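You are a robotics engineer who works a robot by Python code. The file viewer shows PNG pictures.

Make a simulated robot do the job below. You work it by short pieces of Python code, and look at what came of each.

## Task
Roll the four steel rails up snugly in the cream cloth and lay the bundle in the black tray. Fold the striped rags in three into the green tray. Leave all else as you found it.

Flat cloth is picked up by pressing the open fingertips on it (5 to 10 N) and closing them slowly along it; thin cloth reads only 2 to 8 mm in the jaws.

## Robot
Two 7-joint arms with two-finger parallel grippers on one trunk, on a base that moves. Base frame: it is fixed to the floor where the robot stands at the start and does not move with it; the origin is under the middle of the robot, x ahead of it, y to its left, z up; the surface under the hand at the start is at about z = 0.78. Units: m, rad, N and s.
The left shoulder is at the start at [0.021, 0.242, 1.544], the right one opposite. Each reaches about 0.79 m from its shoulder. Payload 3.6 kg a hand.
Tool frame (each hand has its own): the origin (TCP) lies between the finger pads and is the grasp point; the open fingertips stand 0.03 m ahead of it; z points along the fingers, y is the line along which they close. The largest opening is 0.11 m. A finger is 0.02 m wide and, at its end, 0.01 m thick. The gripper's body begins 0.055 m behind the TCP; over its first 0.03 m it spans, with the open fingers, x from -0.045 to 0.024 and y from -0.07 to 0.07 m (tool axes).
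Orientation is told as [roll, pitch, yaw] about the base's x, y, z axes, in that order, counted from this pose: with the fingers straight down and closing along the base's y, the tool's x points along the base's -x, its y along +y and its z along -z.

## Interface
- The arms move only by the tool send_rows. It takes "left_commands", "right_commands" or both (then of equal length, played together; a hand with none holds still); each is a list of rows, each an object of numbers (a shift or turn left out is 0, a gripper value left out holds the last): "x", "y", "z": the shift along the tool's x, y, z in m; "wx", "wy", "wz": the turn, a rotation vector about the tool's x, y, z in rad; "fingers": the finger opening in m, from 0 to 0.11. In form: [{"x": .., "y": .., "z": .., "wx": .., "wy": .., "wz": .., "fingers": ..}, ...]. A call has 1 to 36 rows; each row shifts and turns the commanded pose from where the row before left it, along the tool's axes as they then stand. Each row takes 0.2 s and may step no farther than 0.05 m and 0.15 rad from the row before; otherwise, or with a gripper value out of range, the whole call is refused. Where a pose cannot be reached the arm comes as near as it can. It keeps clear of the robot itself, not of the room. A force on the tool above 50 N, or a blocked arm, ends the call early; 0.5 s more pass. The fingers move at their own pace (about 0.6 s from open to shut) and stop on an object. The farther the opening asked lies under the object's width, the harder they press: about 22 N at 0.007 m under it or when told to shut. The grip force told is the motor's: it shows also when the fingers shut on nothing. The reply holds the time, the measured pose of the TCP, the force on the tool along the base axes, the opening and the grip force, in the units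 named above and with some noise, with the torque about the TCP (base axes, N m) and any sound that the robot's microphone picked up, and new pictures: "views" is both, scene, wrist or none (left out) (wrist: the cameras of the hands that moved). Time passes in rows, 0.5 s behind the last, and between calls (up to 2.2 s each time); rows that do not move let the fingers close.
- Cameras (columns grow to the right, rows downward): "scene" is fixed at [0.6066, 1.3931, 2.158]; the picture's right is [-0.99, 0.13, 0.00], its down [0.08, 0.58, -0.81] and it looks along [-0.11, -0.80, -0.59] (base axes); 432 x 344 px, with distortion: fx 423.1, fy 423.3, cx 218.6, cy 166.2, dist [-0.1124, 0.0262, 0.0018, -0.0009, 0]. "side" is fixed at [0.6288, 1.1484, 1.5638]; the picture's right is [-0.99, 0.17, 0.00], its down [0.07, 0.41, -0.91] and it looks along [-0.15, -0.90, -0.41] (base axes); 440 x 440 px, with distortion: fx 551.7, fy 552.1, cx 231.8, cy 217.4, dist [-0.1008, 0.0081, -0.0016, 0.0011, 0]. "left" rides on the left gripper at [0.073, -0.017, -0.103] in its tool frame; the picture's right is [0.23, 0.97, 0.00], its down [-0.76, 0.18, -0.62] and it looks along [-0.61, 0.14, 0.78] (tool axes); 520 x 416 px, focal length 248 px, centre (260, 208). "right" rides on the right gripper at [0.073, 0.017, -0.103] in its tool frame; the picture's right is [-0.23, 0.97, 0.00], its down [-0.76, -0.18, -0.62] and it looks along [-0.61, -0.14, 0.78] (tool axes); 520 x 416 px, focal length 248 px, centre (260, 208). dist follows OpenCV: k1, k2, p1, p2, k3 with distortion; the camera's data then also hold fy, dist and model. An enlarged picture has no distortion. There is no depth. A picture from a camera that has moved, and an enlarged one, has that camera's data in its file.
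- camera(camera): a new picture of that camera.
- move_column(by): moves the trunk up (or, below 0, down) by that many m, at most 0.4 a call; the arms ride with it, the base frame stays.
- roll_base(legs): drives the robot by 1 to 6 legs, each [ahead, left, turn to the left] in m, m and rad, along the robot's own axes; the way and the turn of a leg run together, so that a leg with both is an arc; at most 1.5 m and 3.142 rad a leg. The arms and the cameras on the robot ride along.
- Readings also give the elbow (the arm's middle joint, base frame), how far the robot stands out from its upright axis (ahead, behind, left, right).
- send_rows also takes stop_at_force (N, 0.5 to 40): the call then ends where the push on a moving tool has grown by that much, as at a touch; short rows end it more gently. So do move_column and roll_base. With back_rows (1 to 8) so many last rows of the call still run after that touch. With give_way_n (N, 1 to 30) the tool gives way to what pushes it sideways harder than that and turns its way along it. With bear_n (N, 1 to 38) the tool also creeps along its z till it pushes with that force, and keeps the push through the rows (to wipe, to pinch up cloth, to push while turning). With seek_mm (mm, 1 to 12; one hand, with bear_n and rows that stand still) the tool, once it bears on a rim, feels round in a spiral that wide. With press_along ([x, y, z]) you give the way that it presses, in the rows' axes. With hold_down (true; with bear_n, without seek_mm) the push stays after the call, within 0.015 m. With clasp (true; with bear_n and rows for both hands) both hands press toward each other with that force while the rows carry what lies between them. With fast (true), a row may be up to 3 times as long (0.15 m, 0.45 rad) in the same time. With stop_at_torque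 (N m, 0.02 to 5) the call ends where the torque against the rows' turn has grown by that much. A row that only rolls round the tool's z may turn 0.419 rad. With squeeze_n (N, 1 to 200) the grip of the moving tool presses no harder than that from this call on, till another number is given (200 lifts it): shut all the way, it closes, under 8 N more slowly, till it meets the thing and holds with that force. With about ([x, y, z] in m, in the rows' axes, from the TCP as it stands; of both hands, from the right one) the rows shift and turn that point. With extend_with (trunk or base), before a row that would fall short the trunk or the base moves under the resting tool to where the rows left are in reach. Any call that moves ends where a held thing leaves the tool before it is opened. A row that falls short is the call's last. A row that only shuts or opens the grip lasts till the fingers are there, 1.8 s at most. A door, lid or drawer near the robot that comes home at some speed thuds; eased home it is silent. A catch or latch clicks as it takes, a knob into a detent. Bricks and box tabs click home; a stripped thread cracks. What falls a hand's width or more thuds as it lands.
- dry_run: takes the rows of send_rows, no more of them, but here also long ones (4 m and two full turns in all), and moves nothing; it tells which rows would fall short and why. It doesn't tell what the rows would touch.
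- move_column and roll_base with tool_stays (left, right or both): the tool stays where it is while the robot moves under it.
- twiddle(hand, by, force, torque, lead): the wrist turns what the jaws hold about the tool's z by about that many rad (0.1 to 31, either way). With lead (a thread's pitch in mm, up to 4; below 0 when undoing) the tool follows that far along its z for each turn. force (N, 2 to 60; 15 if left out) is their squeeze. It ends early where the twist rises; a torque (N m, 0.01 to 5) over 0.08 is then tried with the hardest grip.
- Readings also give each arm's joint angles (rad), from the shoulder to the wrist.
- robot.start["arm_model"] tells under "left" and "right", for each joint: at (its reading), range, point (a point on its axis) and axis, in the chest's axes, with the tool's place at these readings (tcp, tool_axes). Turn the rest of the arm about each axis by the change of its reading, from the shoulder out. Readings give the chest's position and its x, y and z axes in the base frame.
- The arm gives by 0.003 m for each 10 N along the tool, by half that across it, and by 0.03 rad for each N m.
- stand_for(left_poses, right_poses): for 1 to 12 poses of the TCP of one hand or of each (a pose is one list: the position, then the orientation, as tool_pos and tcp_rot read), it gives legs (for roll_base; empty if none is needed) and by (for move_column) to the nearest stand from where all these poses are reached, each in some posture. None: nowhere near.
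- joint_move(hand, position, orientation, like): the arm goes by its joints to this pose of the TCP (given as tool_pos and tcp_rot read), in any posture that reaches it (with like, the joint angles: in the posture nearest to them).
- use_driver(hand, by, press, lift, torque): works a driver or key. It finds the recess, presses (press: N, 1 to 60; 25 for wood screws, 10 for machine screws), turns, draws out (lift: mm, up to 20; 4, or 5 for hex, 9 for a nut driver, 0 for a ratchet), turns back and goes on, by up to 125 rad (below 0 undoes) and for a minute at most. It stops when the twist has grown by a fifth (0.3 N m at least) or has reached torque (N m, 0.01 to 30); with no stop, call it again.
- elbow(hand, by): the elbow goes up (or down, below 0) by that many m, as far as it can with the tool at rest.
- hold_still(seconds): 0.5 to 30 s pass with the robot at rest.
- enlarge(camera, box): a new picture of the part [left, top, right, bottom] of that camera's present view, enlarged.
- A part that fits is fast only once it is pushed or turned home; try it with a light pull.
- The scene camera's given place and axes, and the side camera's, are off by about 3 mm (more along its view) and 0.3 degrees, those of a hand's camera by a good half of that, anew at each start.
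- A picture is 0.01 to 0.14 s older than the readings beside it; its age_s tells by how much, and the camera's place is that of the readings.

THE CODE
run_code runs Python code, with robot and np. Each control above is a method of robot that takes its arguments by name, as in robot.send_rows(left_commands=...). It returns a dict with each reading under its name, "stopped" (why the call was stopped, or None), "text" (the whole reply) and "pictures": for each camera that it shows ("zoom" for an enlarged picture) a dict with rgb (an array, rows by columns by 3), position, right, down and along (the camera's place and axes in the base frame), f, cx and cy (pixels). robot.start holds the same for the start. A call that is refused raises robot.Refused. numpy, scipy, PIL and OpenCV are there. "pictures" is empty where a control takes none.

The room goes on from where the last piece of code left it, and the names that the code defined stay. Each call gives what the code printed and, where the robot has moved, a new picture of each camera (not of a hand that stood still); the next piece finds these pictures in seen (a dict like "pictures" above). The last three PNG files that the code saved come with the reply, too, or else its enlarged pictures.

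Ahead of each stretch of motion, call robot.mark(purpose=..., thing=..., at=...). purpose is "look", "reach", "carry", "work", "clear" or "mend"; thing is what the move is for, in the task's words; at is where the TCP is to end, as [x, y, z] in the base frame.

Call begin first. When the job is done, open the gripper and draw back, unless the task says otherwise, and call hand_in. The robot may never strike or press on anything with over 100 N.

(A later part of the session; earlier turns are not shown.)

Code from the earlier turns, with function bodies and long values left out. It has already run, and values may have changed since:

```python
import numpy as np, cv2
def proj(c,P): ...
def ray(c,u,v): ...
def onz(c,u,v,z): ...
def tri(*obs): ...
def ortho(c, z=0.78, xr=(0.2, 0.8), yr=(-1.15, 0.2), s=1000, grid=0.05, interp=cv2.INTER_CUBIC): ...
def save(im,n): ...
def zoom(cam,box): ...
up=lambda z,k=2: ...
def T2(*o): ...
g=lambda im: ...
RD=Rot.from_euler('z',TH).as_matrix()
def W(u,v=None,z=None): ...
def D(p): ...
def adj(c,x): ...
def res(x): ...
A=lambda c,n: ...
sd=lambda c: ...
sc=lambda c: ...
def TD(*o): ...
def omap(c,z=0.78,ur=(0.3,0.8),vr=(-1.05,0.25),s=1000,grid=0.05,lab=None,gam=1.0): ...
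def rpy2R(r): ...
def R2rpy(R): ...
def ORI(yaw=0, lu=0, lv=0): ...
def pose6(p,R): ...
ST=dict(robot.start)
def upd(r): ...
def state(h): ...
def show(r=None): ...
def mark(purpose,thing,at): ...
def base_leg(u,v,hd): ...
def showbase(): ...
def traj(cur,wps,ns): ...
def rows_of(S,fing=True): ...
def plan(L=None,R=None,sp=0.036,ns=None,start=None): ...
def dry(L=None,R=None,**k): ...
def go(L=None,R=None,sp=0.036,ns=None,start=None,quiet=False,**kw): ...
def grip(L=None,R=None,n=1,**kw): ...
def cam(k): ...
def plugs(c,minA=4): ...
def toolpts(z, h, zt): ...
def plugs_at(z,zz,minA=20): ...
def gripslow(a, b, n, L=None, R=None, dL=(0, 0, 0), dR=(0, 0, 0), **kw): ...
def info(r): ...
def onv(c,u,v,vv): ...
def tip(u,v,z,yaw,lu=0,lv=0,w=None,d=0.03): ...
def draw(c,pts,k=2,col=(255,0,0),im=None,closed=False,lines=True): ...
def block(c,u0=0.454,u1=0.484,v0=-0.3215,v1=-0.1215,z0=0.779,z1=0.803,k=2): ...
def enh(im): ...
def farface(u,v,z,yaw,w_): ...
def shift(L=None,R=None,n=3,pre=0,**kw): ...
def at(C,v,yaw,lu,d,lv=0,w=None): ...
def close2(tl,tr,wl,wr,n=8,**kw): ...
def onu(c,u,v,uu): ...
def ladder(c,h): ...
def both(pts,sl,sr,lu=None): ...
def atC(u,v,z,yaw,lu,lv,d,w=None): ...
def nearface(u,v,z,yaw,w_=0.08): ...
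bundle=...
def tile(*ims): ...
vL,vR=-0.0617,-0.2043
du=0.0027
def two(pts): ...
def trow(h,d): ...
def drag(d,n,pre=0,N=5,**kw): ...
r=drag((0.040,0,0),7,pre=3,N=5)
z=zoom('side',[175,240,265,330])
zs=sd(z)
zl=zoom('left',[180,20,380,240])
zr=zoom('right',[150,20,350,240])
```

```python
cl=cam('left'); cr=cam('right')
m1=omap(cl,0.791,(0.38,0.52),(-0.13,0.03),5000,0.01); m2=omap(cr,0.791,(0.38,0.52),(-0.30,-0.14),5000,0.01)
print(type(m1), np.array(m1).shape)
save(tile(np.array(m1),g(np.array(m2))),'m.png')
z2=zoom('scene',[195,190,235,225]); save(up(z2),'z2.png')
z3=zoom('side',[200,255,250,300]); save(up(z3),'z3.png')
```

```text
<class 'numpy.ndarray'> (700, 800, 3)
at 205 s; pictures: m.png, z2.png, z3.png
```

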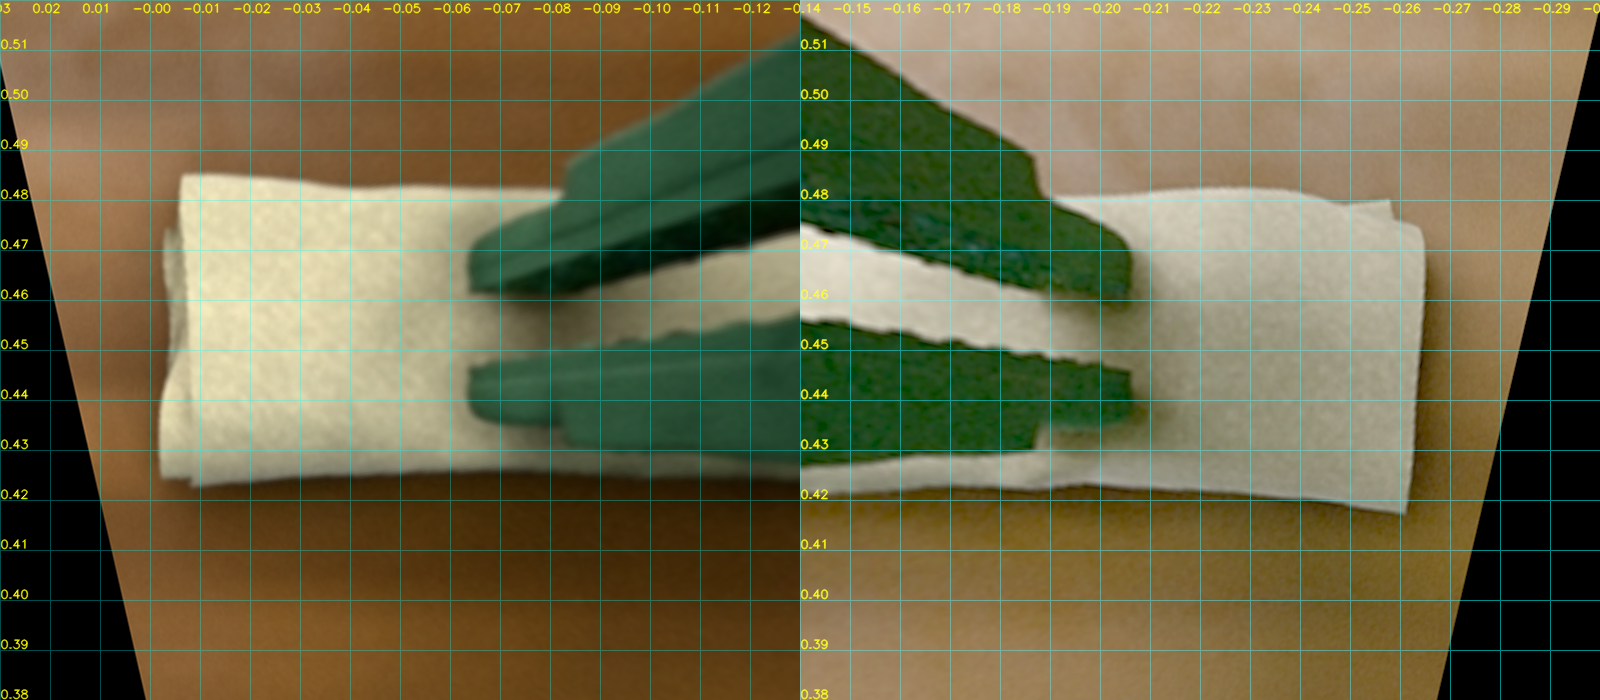

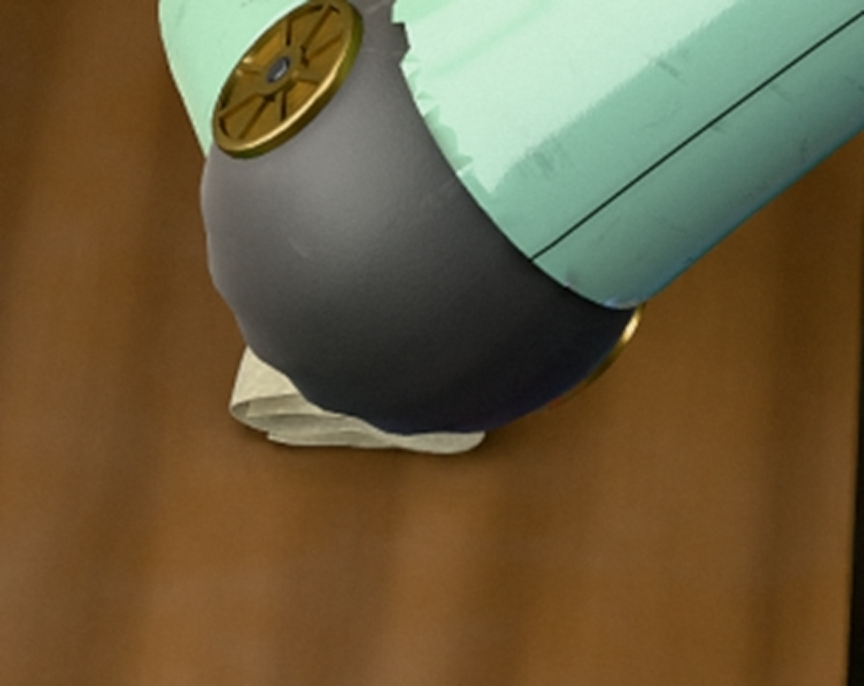

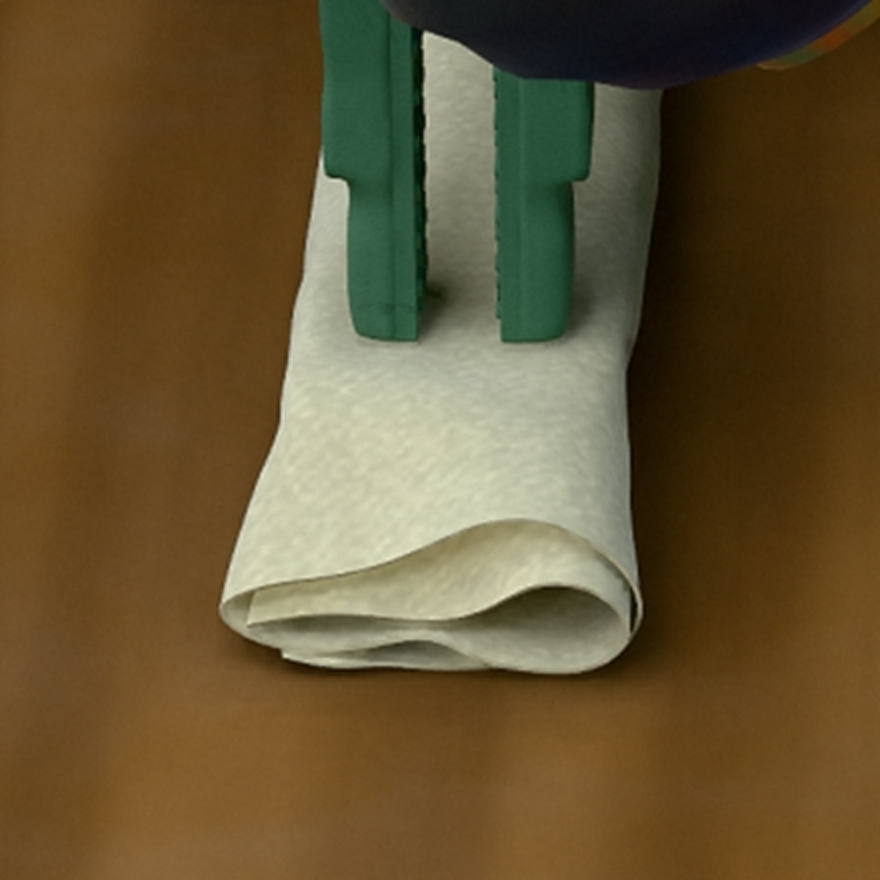

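```python
zs=sd(z3)
for nm,(x,y) in [('near kink',(630,368)),('far kink',(280,425)),('far kink2',(300,290))]:
    print(nm,onv(zs,x/2,y/2,-0.033))
from PIL import ImageOps
import cv2
im=up(z3).astype(np.float32); gr=im.mean(2); gr=cv2.GaussianBlur(gr,(0,0),3)
e=np.clip((gr-110)/(215-110),0,1)*255
im2=up(zr).astype(np.float32).mean(2); im2=cv2.GaussianBlur(im2,(0,0),3); e2=np.clip((im2-50)/(170-50),0,1)*255
save(np.dstack([e]*3).astype(np.uint8),'e.png'); save(np.dstack([e2]*3).astype(np.uint8),'e2.png')
```

```text
near kink [ 0.4239 -0.033   0.8146]
far kink [ 0.4778 -0.033   0.8036]
far kink2 [ 0.4743 -0.033   0.8275]
at 205 s; pictures: e.png, e2.png
```

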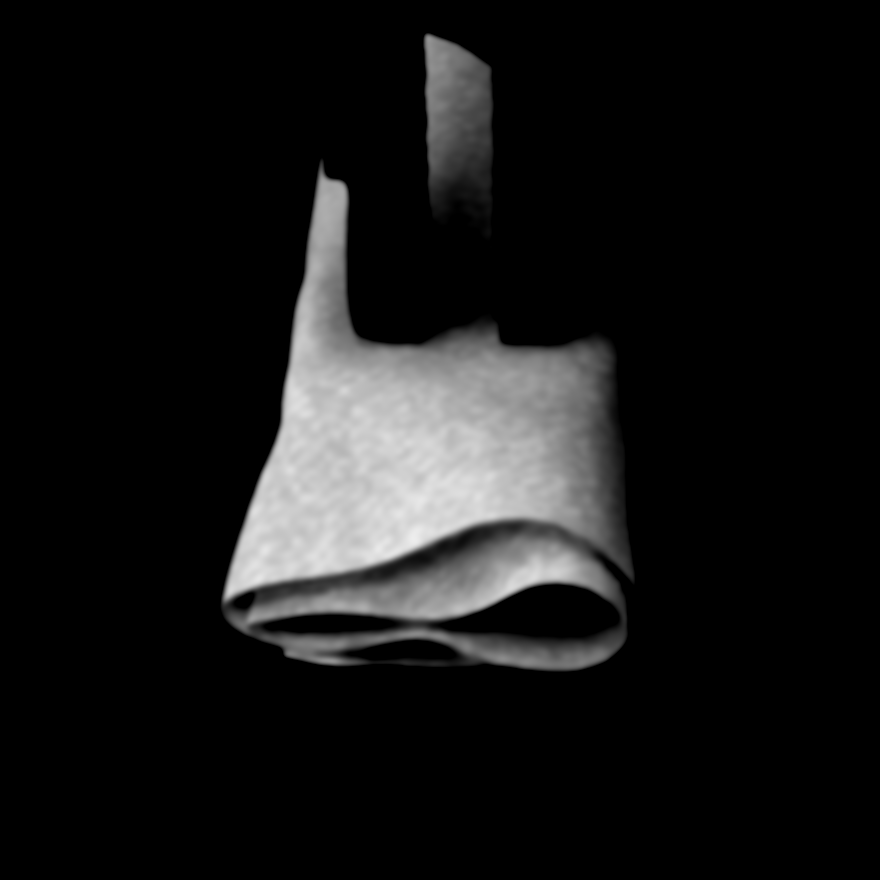

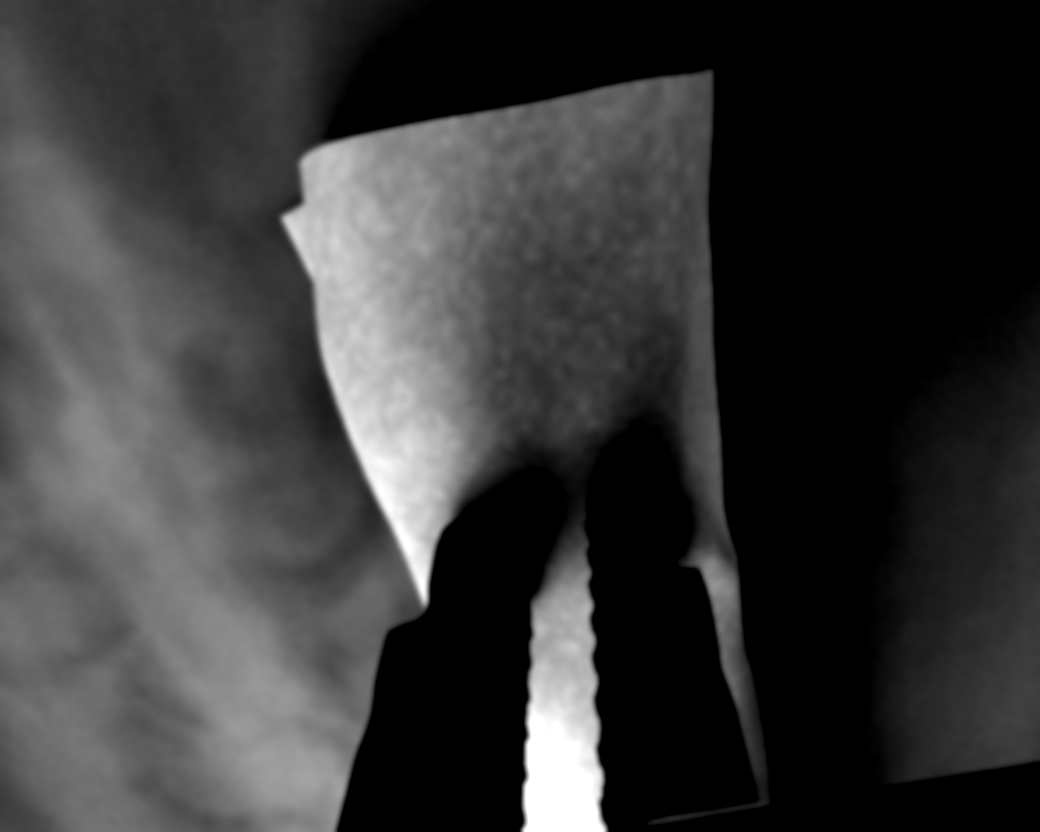

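```python
mark('work','roll of rails in the cream cloth',(0.480,-0.133,0.837))
r=drag((0.028,0,0),5,pre=0,N=5)
z=zoom('side',[190,250,250,305]); save(up(z),'z.png')
m1=omap(seen['left'] if False else cam('left'),0.791,(0.40,0.54),(-0.13,0.03),5000,0.01); m2=omap(cam('right'),0.791,(0.40,0.54),(-0.30,-0.14),5000,0.01)
save(tile(np.array(m1),g(np.array(m2))),'m.png')
```

```text
None
left p [ 0.4819 -0.062   0.8365] o [-90.1  -0.4   0. ] w 0.0119 gf 1.4 F [-1.   0.1  5.3] elb [0.42 0.22 1.06] q [ 0.95  0.23 -1.53  1.66  1.46 -1.83  0.44]
right p [ 0.4791 -0.2031  0.8371] o [90.  -0.3 -0.2] w 0.0119 gf 0.2 F [-1.1 -0.   3.6] elb [ 0.39 -0.47  1.09] q [ 0.94  0.64 -1.52  1.93  1.42 -1.72  0.28]
at 208 s; pictures: scene, right, left, side, z.png, m.png
```

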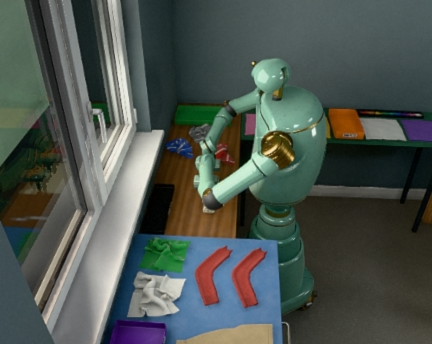

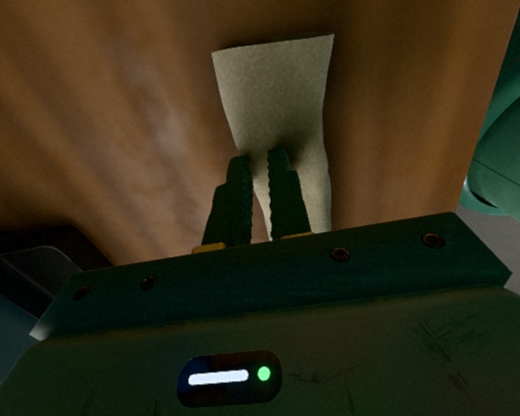

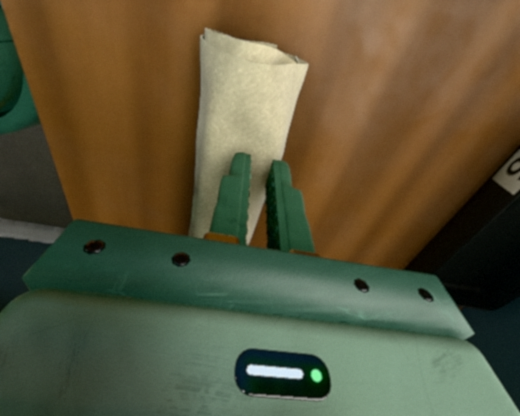

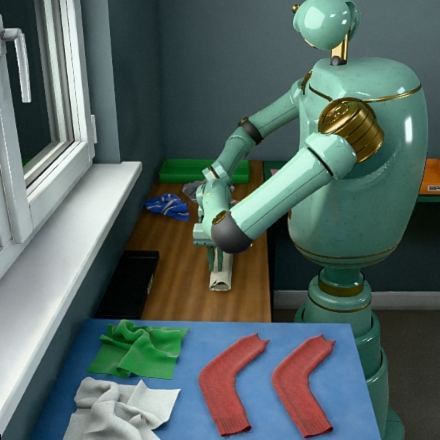

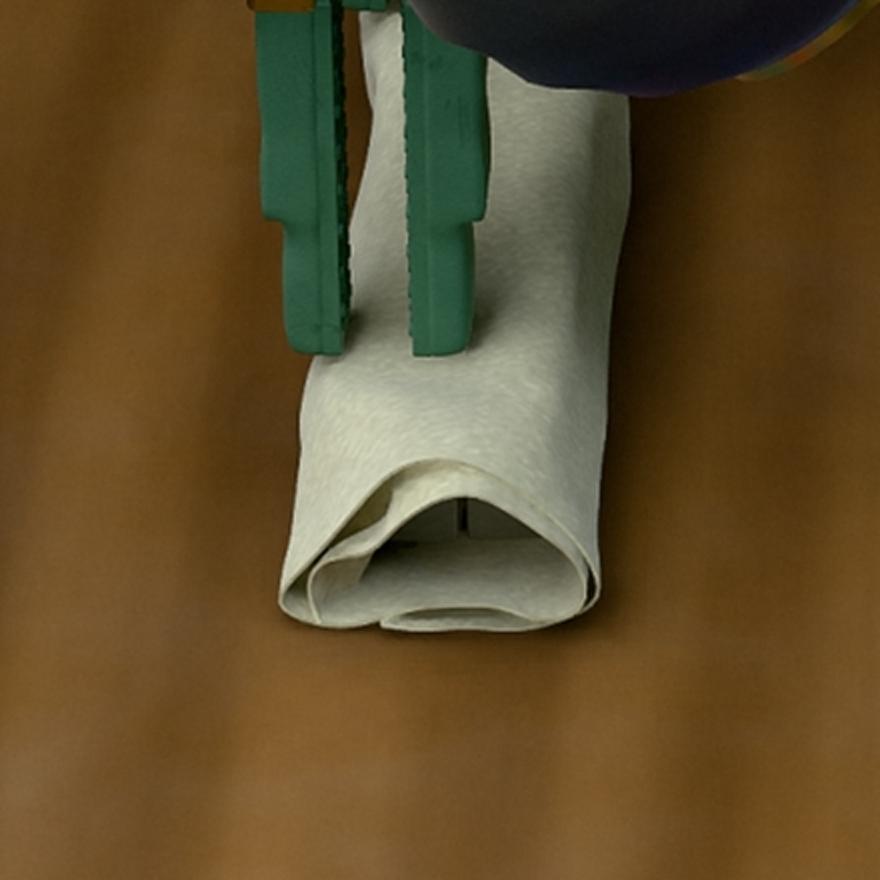

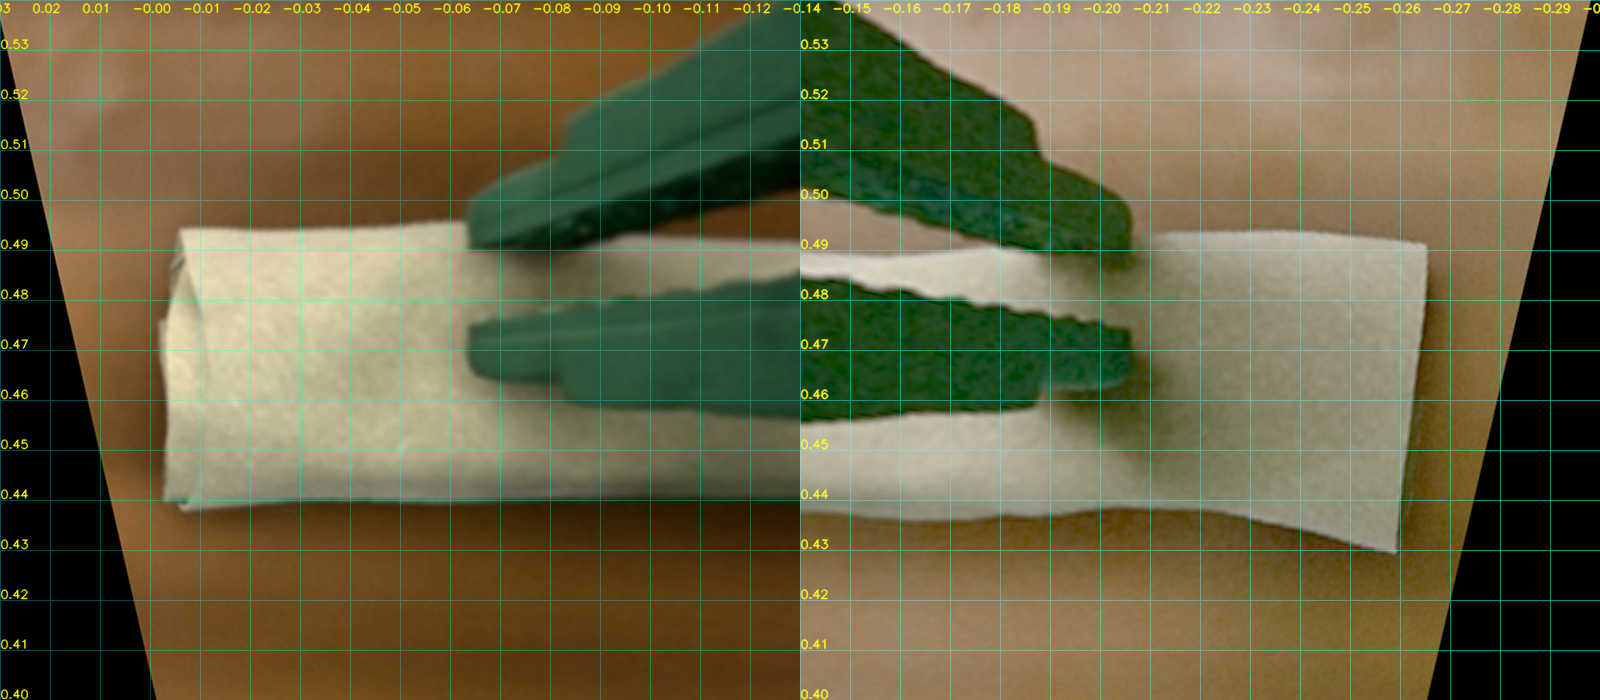

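```python
zs=sd(z)
print('gap',onv(zs,462/2,535/2,-0.033),onv(zs,462/2,500/2,-0.033))
print('left finger pads',onv(zs,345/2,354/2,-0.052),onv(zs,412/2,354/2,-0.052), state('left'))
print('tail',onv(zs,381/2,624/2,-0.003))
z4=zoom('side',[208,274,234,294]); im=up(z4).astype(float); save((np.clip(im/140,0,1)**0.7*255).astype(np.uint8),'z4.png')
```

```text
gap [ 0.4629 -0.033   0.7808] [ 0.4628 -0.033   0.7884]
left finger pads [ 0.4854 -0.052   0.8081] [ 0.4729 -0.052   0.8083] [  0.4819  -0.062    0.8365 -90.1     -0.4011   0.0007   0.0119]
tail [ 0.4761 -0.003   0.7799]
at 211 s; pictures: z4.png
```

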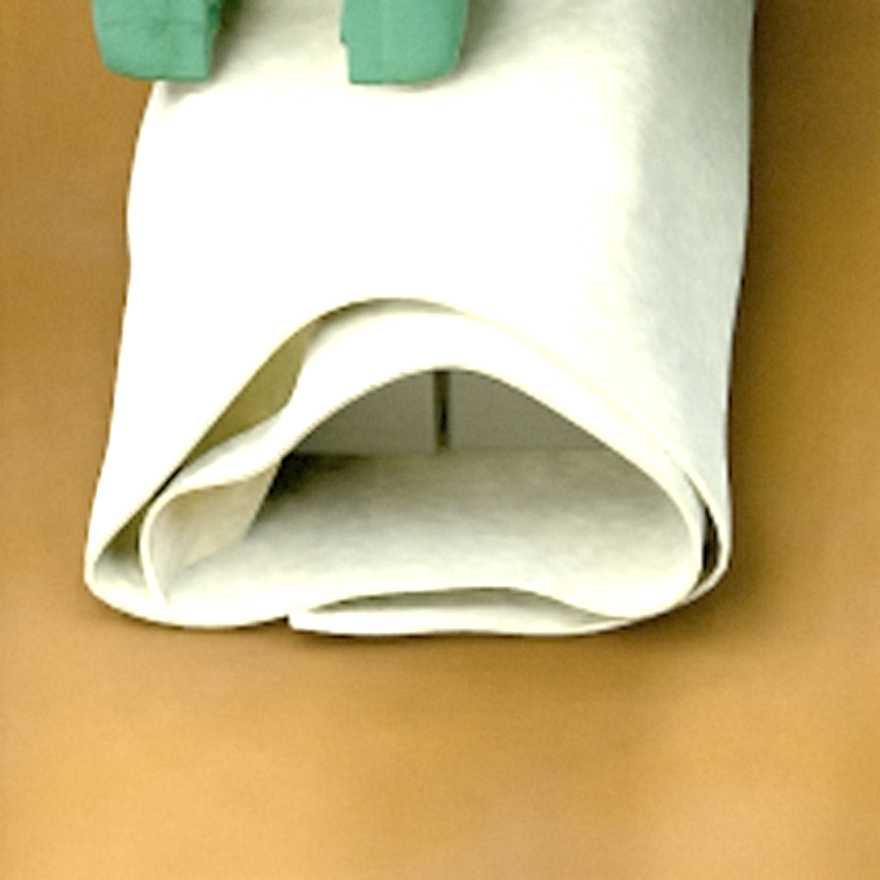

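```python
print(state('left'), state('right'))
mark('reach','bundle of rails',(0.465,-0.133,0.8135))
r=go(**two([(0.479,0.850,0.014),(0.465,0.850,0.068),(0.465,0.836,0.068),(0.465,0.8135,0.068)]),ns=[1,3,1,3])
z=zoom('side',[190,250,250,305]); save(up(z),'z.png')
```

```text
[  0.4819  -0.062    0.8365 -90.1     -0.4011   0.0007   0.0119] [ 0.4791 -0.2031  0.8371 89.9795 -0.2866 -0.2291  0.0119]
["left joints allow a turn about the tool's z of: [3.491, -2.967]", "right joints allow a turn about the tool's z of: [2.793, -3.316]"]
left p [ 0.4682 -0.061   0.8115] o [-89.8   0.2   0.2] w 0.0676 gf 0.0 F [0.  0.3 0. ] elb [0.41 0.22 1.05] q [ 0.9   0.23 -1.56  1.65  1.37 -1.78  0.44]
right p [ 0.4654 -0.2052  0.8117] o [90.   0.3 -0.1] w 0.0676 gf 0.0 F [-0.2 -0.   0.2] elb [ 0.38 -0.47  1.08] q [ 0.87  0.64 -1.54  1.91  1.32 -1.66  0.26]
at 213 s; pictures: scene, right, left, side, z.png
```

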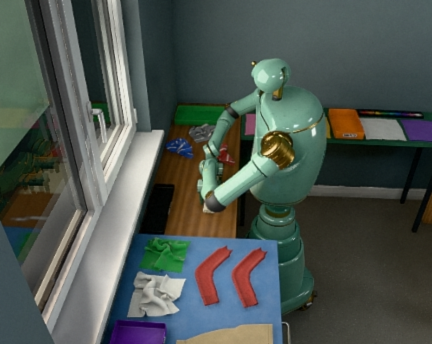

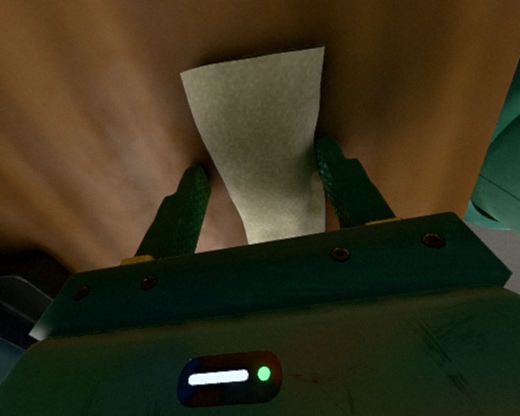

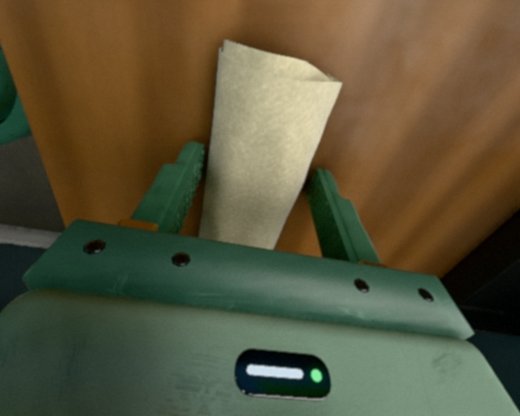

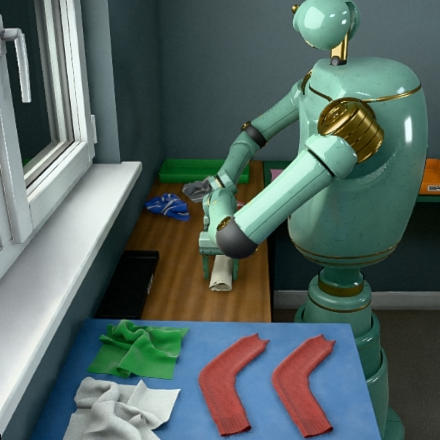

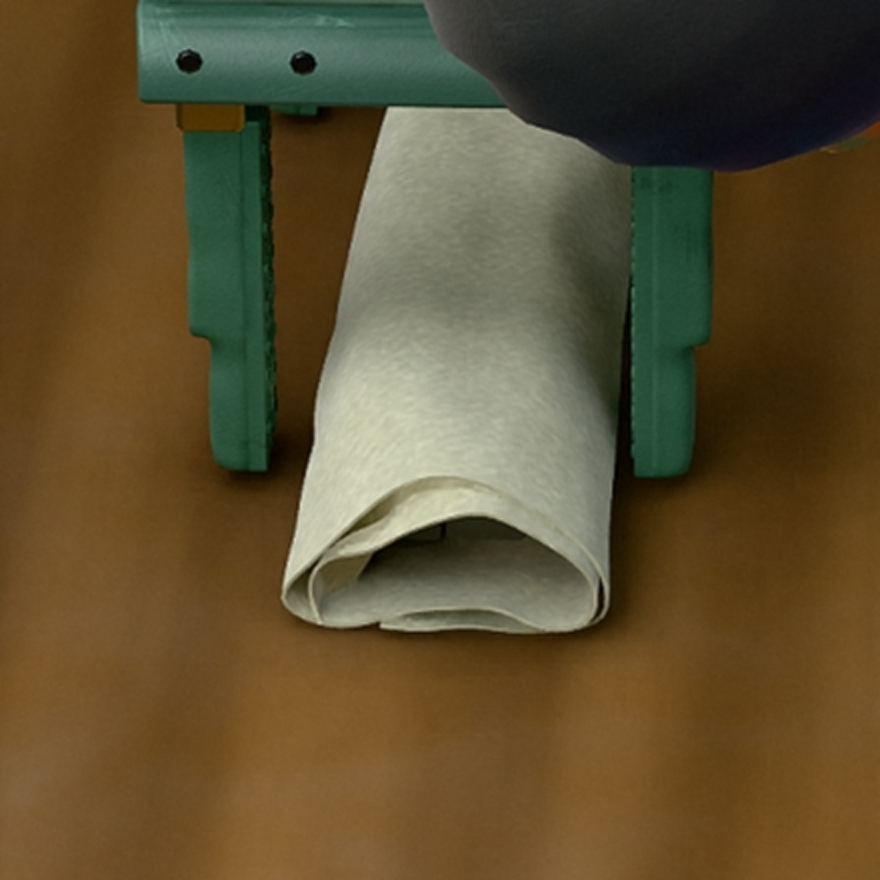

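```python
mark('reach','bundle of rails',(0.466,-0.133,0.8125))
r=go(**two([(0.466,0.8127,0.036),(0.466,0.8127,0.020)]),ns=[4,2])
z=zoom('side',[190,250,250,305]); save(up(z),'z.png')
```

```text
["left joints allow a turn about the tool's z of: [3.491, -2.967]", "right joints allow a turn about the tool's z of: [2.793, -3.316]"]
left p [ 0.4686 -0.0622  0.8134] o [-90.    0.3   0.2] w 0.0333 gf 22.1 F [1.2 1.  1.1] elb [0.41 0.22 1.05] q [ 0.9   0.23 -1.56  1.65  1.37 -1.79  0.44]
right p [ 0.4662 -0.2041  0.8126] o [90.5 -0.3 -0. ] w 0.0336 gf 22.1 F [-1.5 -0.3  0.9] elb [ 0.38 -0.47  1.08] q [ 0.88  0.64 -1.53  1.9   1.34 -1.66  0.25]
at 216 s; pictures: scene, right, left, side, z.png
```

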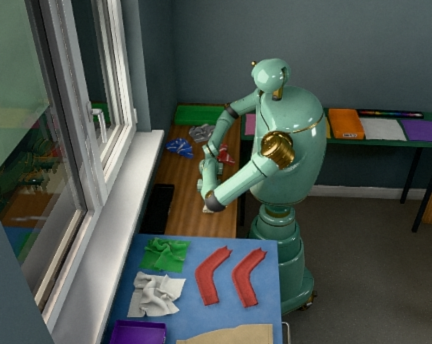

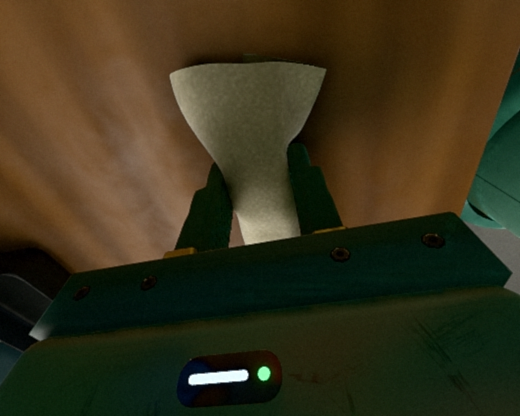

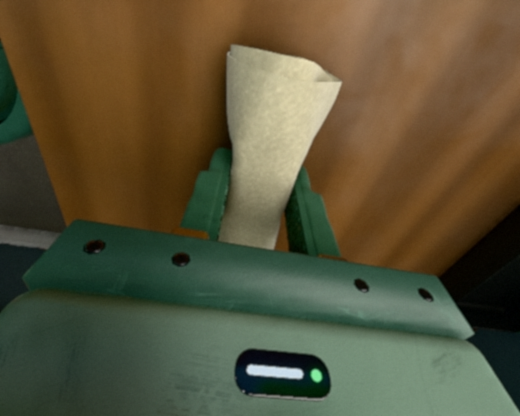

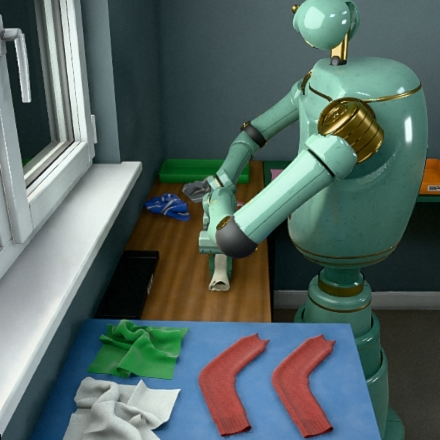

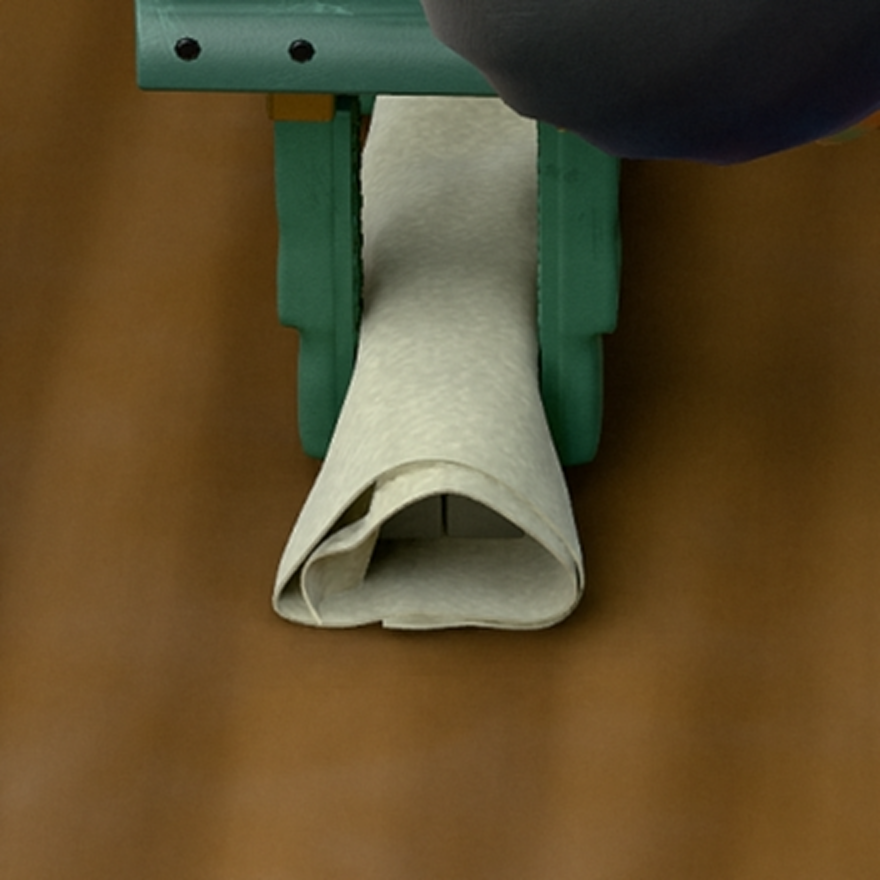

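```python
sl,sr=state('left'),state('right')
pts=[(0.468,-0.133,0.815,0),(0.49,-0.12,0.85,1),(0.55,-0.08,0.874,7),(0.62,-0.03,0.878,14),(0.68,-0.003,0.874,21),(0.705,0,0.866,25)]
o=bundle(pts,sl,sr,0); print(o['L'][0],o['R'][0])
d_=dry(**o)
d_=dry(**bundle(pts+[(0.728,0,0.842,29),(0.712,0,0.815,20),(0.701,0,0.798,13)],sl,sr,0))
```

```text
(np.float64(0.4704195831339037), np.float64(-0.062057760083540275), np.float64(0.8362999999999999), -90, 0, 0, None) (np.float64(0.468), np.float64(-0.20394223991645974), np.float64(0.8354999999999999), 90, 0, 0, None)
12 rows: every row is in reach
17 rows: every row is in reach
at 216 s; pictures: scene, side
```

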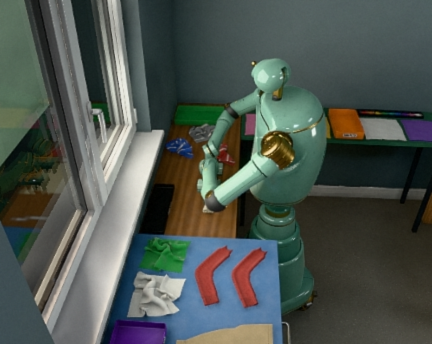

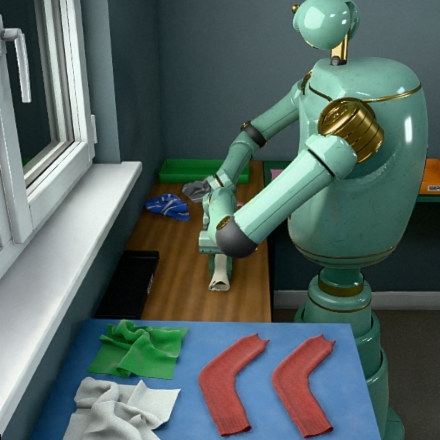

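```python
mark('carry','bundle of rails',(0.696,0.0,0.816))
r=go(**o,ns=[2,2,2,3,3,2])
z=zoom('side',[90,150,230,320]); save(up(z),'z.png')
```

```text
["left joints allow a turn about the tool's z of: [2.967, -3.84]", "right joints allow a turn about the tool's z of: [3.491, -3.142]"]
left p [0.7005 0.0719 0.8837] o [-90.2  24.5  -0.3] w 0.0333 gf 21.9 F [ 0.3  0.8 -5.2] elb [0.43 0.29 1.11] q [ 1.07  0.46 -1.34  1.44  1.1  -1.43 -0.13]
right p [ 0.6974 -0.0722  0.8849] o [89.9 24.9 -0.1] w 0.0336 gf 21.7 F [ 0.1 -0.4 -5.3] elb [ 0.46 -0.31  1.11] q [ 1.14  0.1  -1.45  1.18  1.09 -1.48  0.04]
at 219 s; pictures: scene, right, left, side, z.png
```

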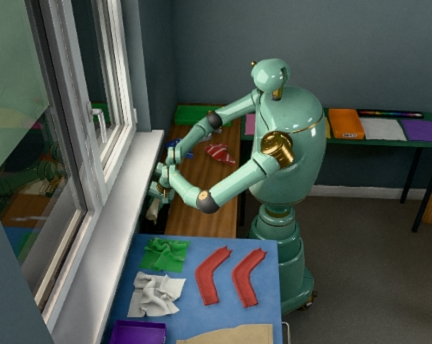

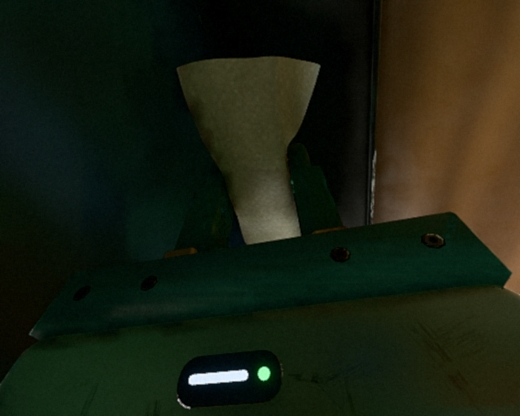

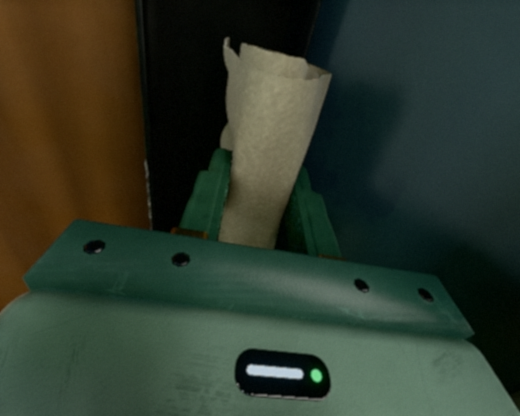

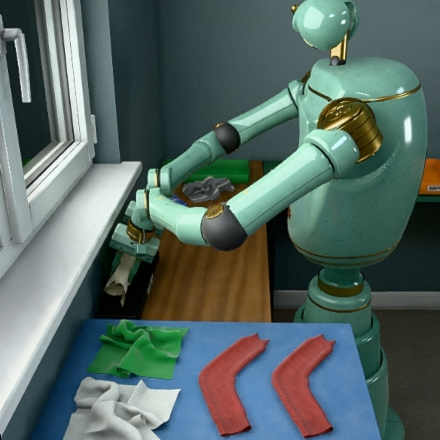

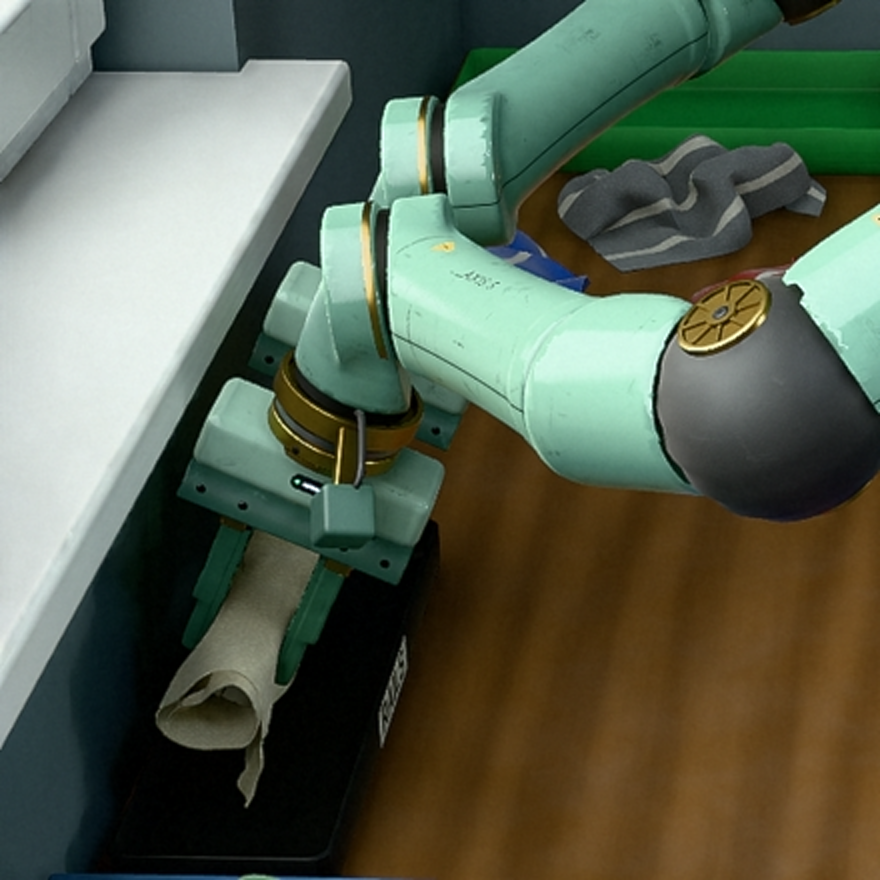

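```python
zs=sd(z)
print('tail tip',onv(zs,247/2,805/2,0.13),'hang',onv(zs,272/2,715/2,0.13))
print('tube far',onv(zs,157/2,715/2,0.13))
print('wrist',onv(zs,322/2,235/2,0.072),onv(zs,297/2,345/2,0.072),'body',onv(zs,178/2,494/2,0.095),onv(zs,225/2,382/2,0.09))
print('sill top edge',[np.round(D(onz(zs,x/2,y/2,1.03)),3) for x,y in [(348,66),(170,372),(0,690)]])
print('tray rim',[np.round(D(onz(zs,x/2,y/2,0.81)),3) for x,y in [(325,858),(120,858),(432,522)]])
save(g(up(z)),'zg.png')
save(tile(g(omap(cam('left'),0.81,(0.62,0.80),(0.0,0.22),3500,0.01)),g(g(omap(cam('right'),0.81,(0.62,0.80),(-0.22,0.0),3500,0.01)))),'m.png')
```

```text
tail tip [0.6976 0.13   0.8119] hang [0.6814 0.13   0.862 ]
tube far [0.7358 0.13   0.861 ]
wrist [0.6524 0.072  1.0809] [0.6683 0.072  1.0259] body [0.7247 0.095  0.9595] [0.6987 0.09   1.015 ]
sill top edge [array([ 0.717, -0.318,  1.03 ]), array([0.717, 0.112, 1.03 ]), array([0.712, 0.386, 1.03 ])]
tray rim [array([0.653, 0.17 , 0.81 ]), array([0.748, 0.173, 0.81 ]), array([ 0.656, -0.163,  0.81 ])]
at 219 s; pictures: zg.png, m.png
```

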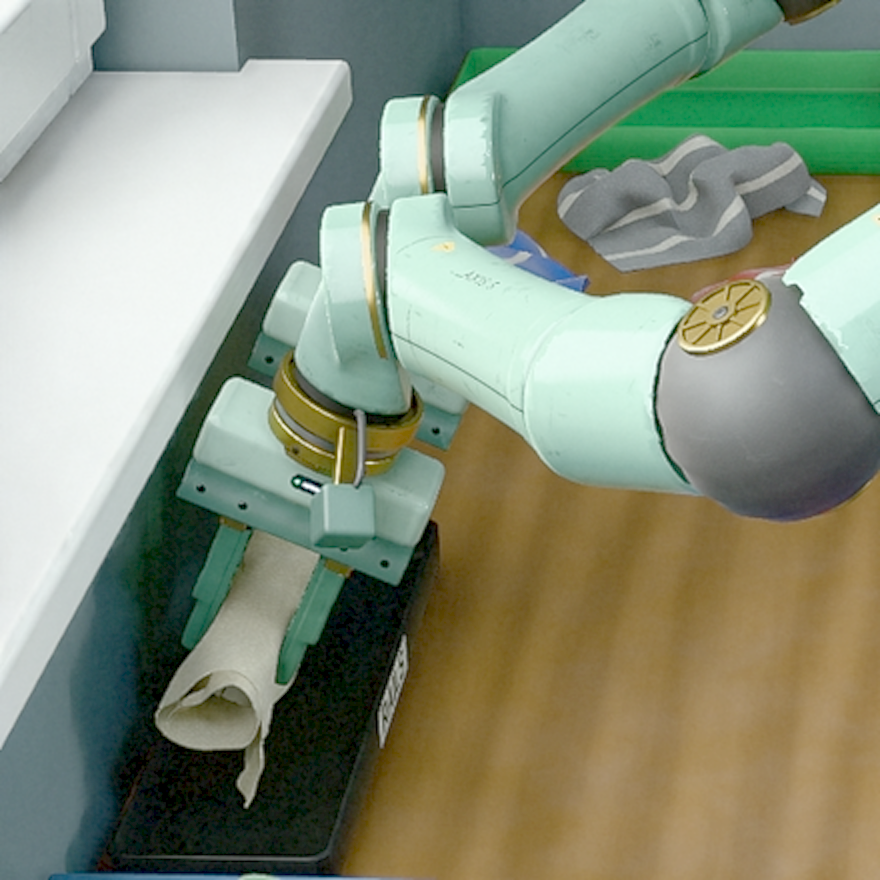

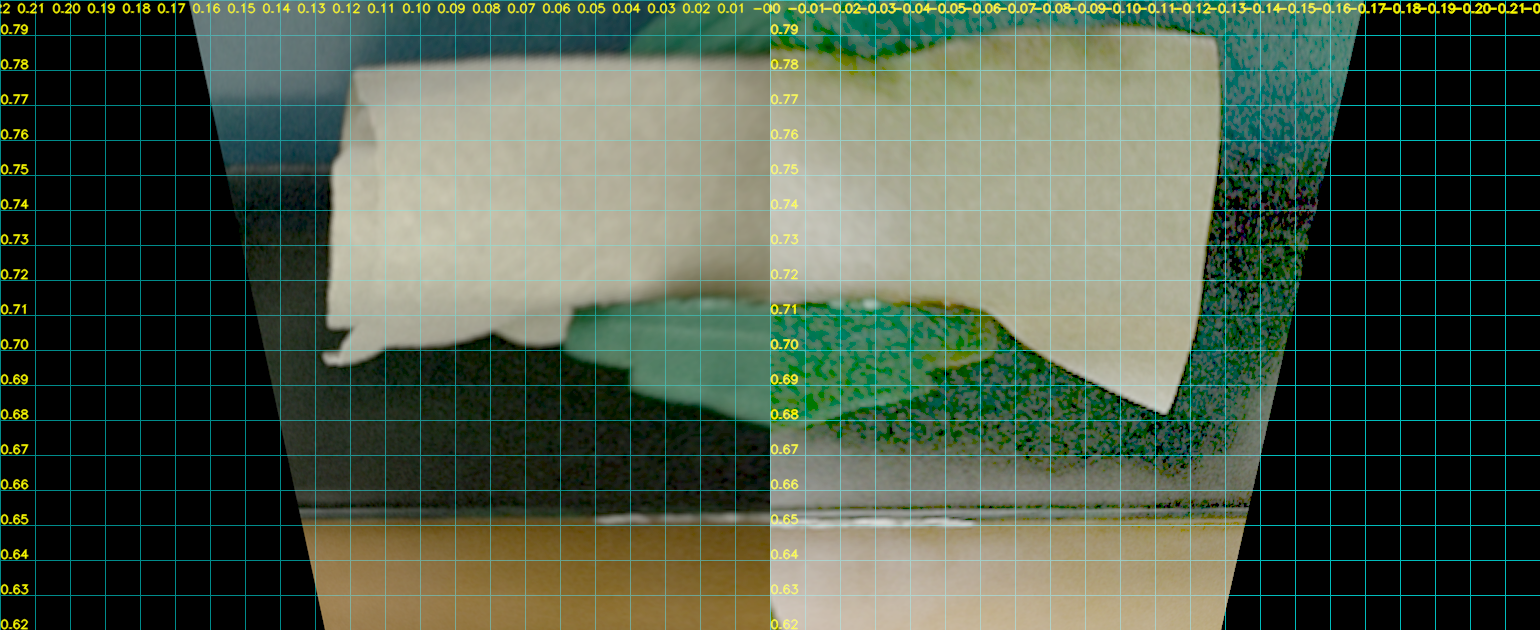

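```python
pts=[(0.712,0,0.850,28),(0.727,0,0.838,29),(0.713,0,0.817,22),(0.702,0,0.8025,14)]
o=bundle(pts,sl,sr,0)
r=go(**o,ns=[2,2,3,3])
z=zoom('side',[90,210,190,320]); save(g(up(z)),'z.png')
```

```text
["left joints allow a turn about the tool's z of: [2.618, -4.014]", "right joints allow a turn about the tool's z of: [3.665, -2.793]"]
left p [0.7001 0.0717 0.8238] o [-90.1  14.4   0.2] w 0.0333 gf 21.6 F [-0.1  3.8 -3.3] elb [0.44 0.25 1.09] q [ 1.04  0.32 -1.34  1.11  1.23 -1.37 -0.34]
right p [ 0.6981 -0.0716  0.8237] o [89.9 14.6 -0. ] w 0.0333 gf 21.3 F [ 1.7 -3.6 -0.7] elb [ 0.45 -0.26  1.1 ] q [ 1.09 -0.06 -1.41  0.77  1.2  -1.34 -0.26]
at 221 s; pictures: scene, right, left, side, z.png
```

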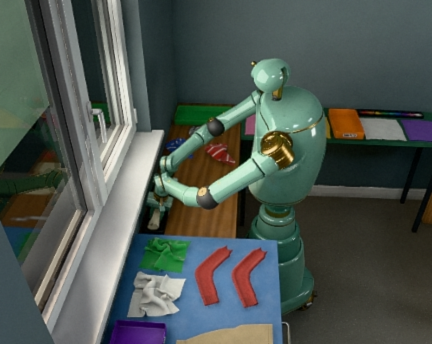

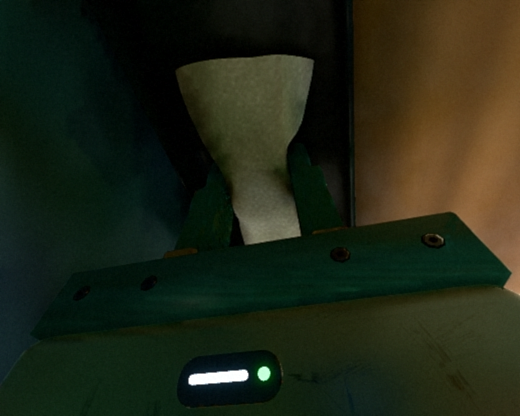

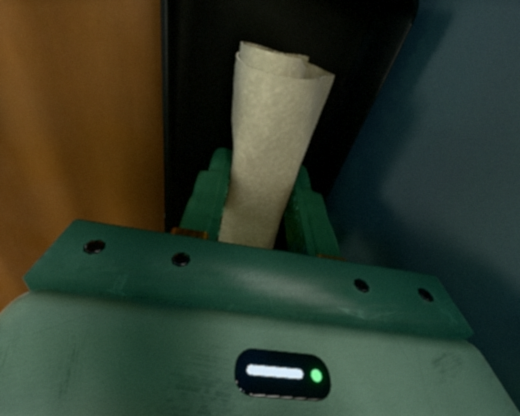

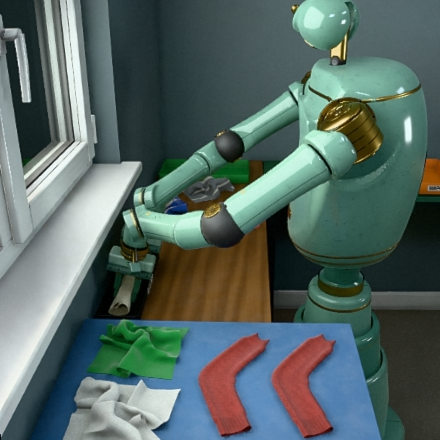

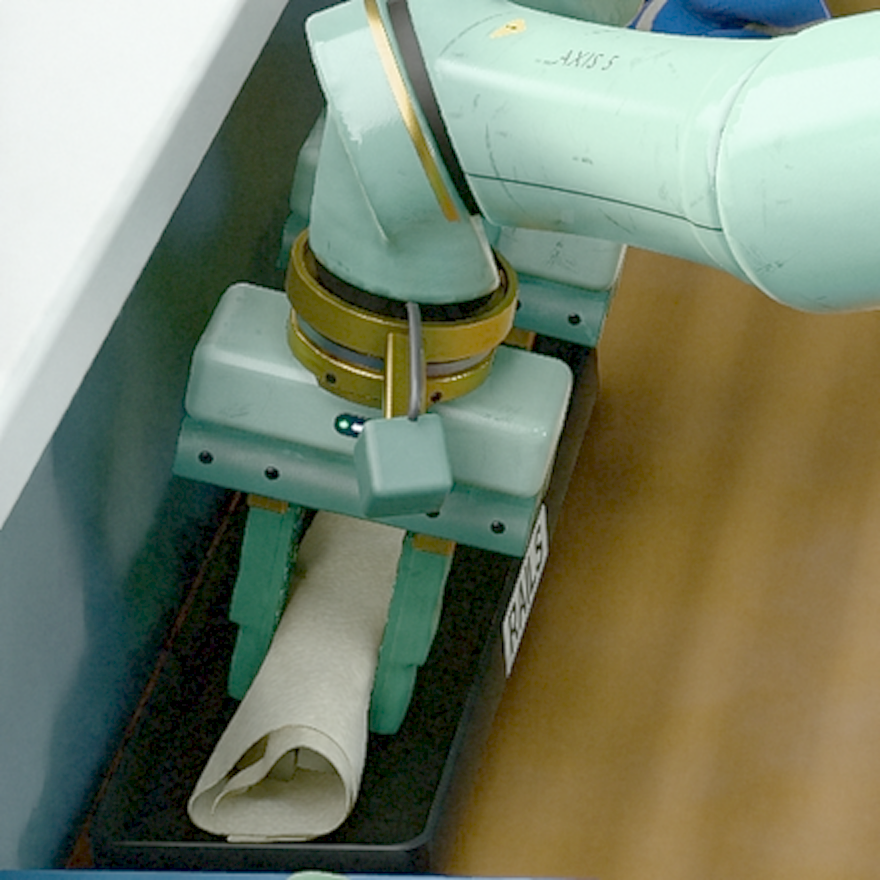

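```python
mark('clear','bundle of rails',(0.66,0.0,0.91))
a=np.radians(14)
def tl(du_,dz_,w_,lean=14):
    return dict(L=[(0.7001+du_,0.0717,0.8232+dz_,-90,lean,0,w_)],R=[(0.6981+du_,-0.0716,0.8232+dz_,90,lean,0,w_)])
def cat(*ds): return {k:sum([d[k] for d in ds],[]) for k in 'LR'}
r=go(**tl(0.003,0.0005,0.047),ns=[4],quiet=True)
print(r['stopped'],r['left_gripper_width'],r['right_gripper_width'],r['left_wrist_force'],r['right_wrist_force'])
if not r['stopped']:
    r=go(**cat(tl(-0.003,0.025,0.052),tl(-0.013,0.055,0.052),tl(-0.045,0.09,0.052)),ns=[2,1,2])
z=zoom('side',[90,230,180,325]); save(g(up(z)),'z.png')
```

```text
["left joints allow a turn about the tool's z of: [2.618, -4.014]", "right joints allow a turn about the tool's z of: [3.491, -2.618]"]
None 0.0473 0.0473 [0.1, 0.3, -0.1] [-0.3, -0.5, 0.3]
["left joints allow a turn about the tool's z of: [2.967, -3.665]", "right joints allow a turn about the tool's z of: [2.967, -3.142]"]
left p [0.6556 0.0726 0.9137] o [-89.6  14.2  -0.2] w 0.0525 gf 0.1 F [0.1 0.4 0.1] elb [0.43 0.3  1.12] q [ 1.11  0.51 -1.32  1.58  1.4  -1.69 -0.02]
right p [ 0.6536 -0.0712  0.9126] o [89.9 13.9  0.1] w 0.0522 gf 0.2 F [ 0.1 -0.3  0.2] elb [ 0.47 -0.32  1.12] q [ 1.16  0.14 -1.39  1.32  1.38 -1.74  0.13]
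at 225 s; pictures: scene, right, left, side, z.png
```

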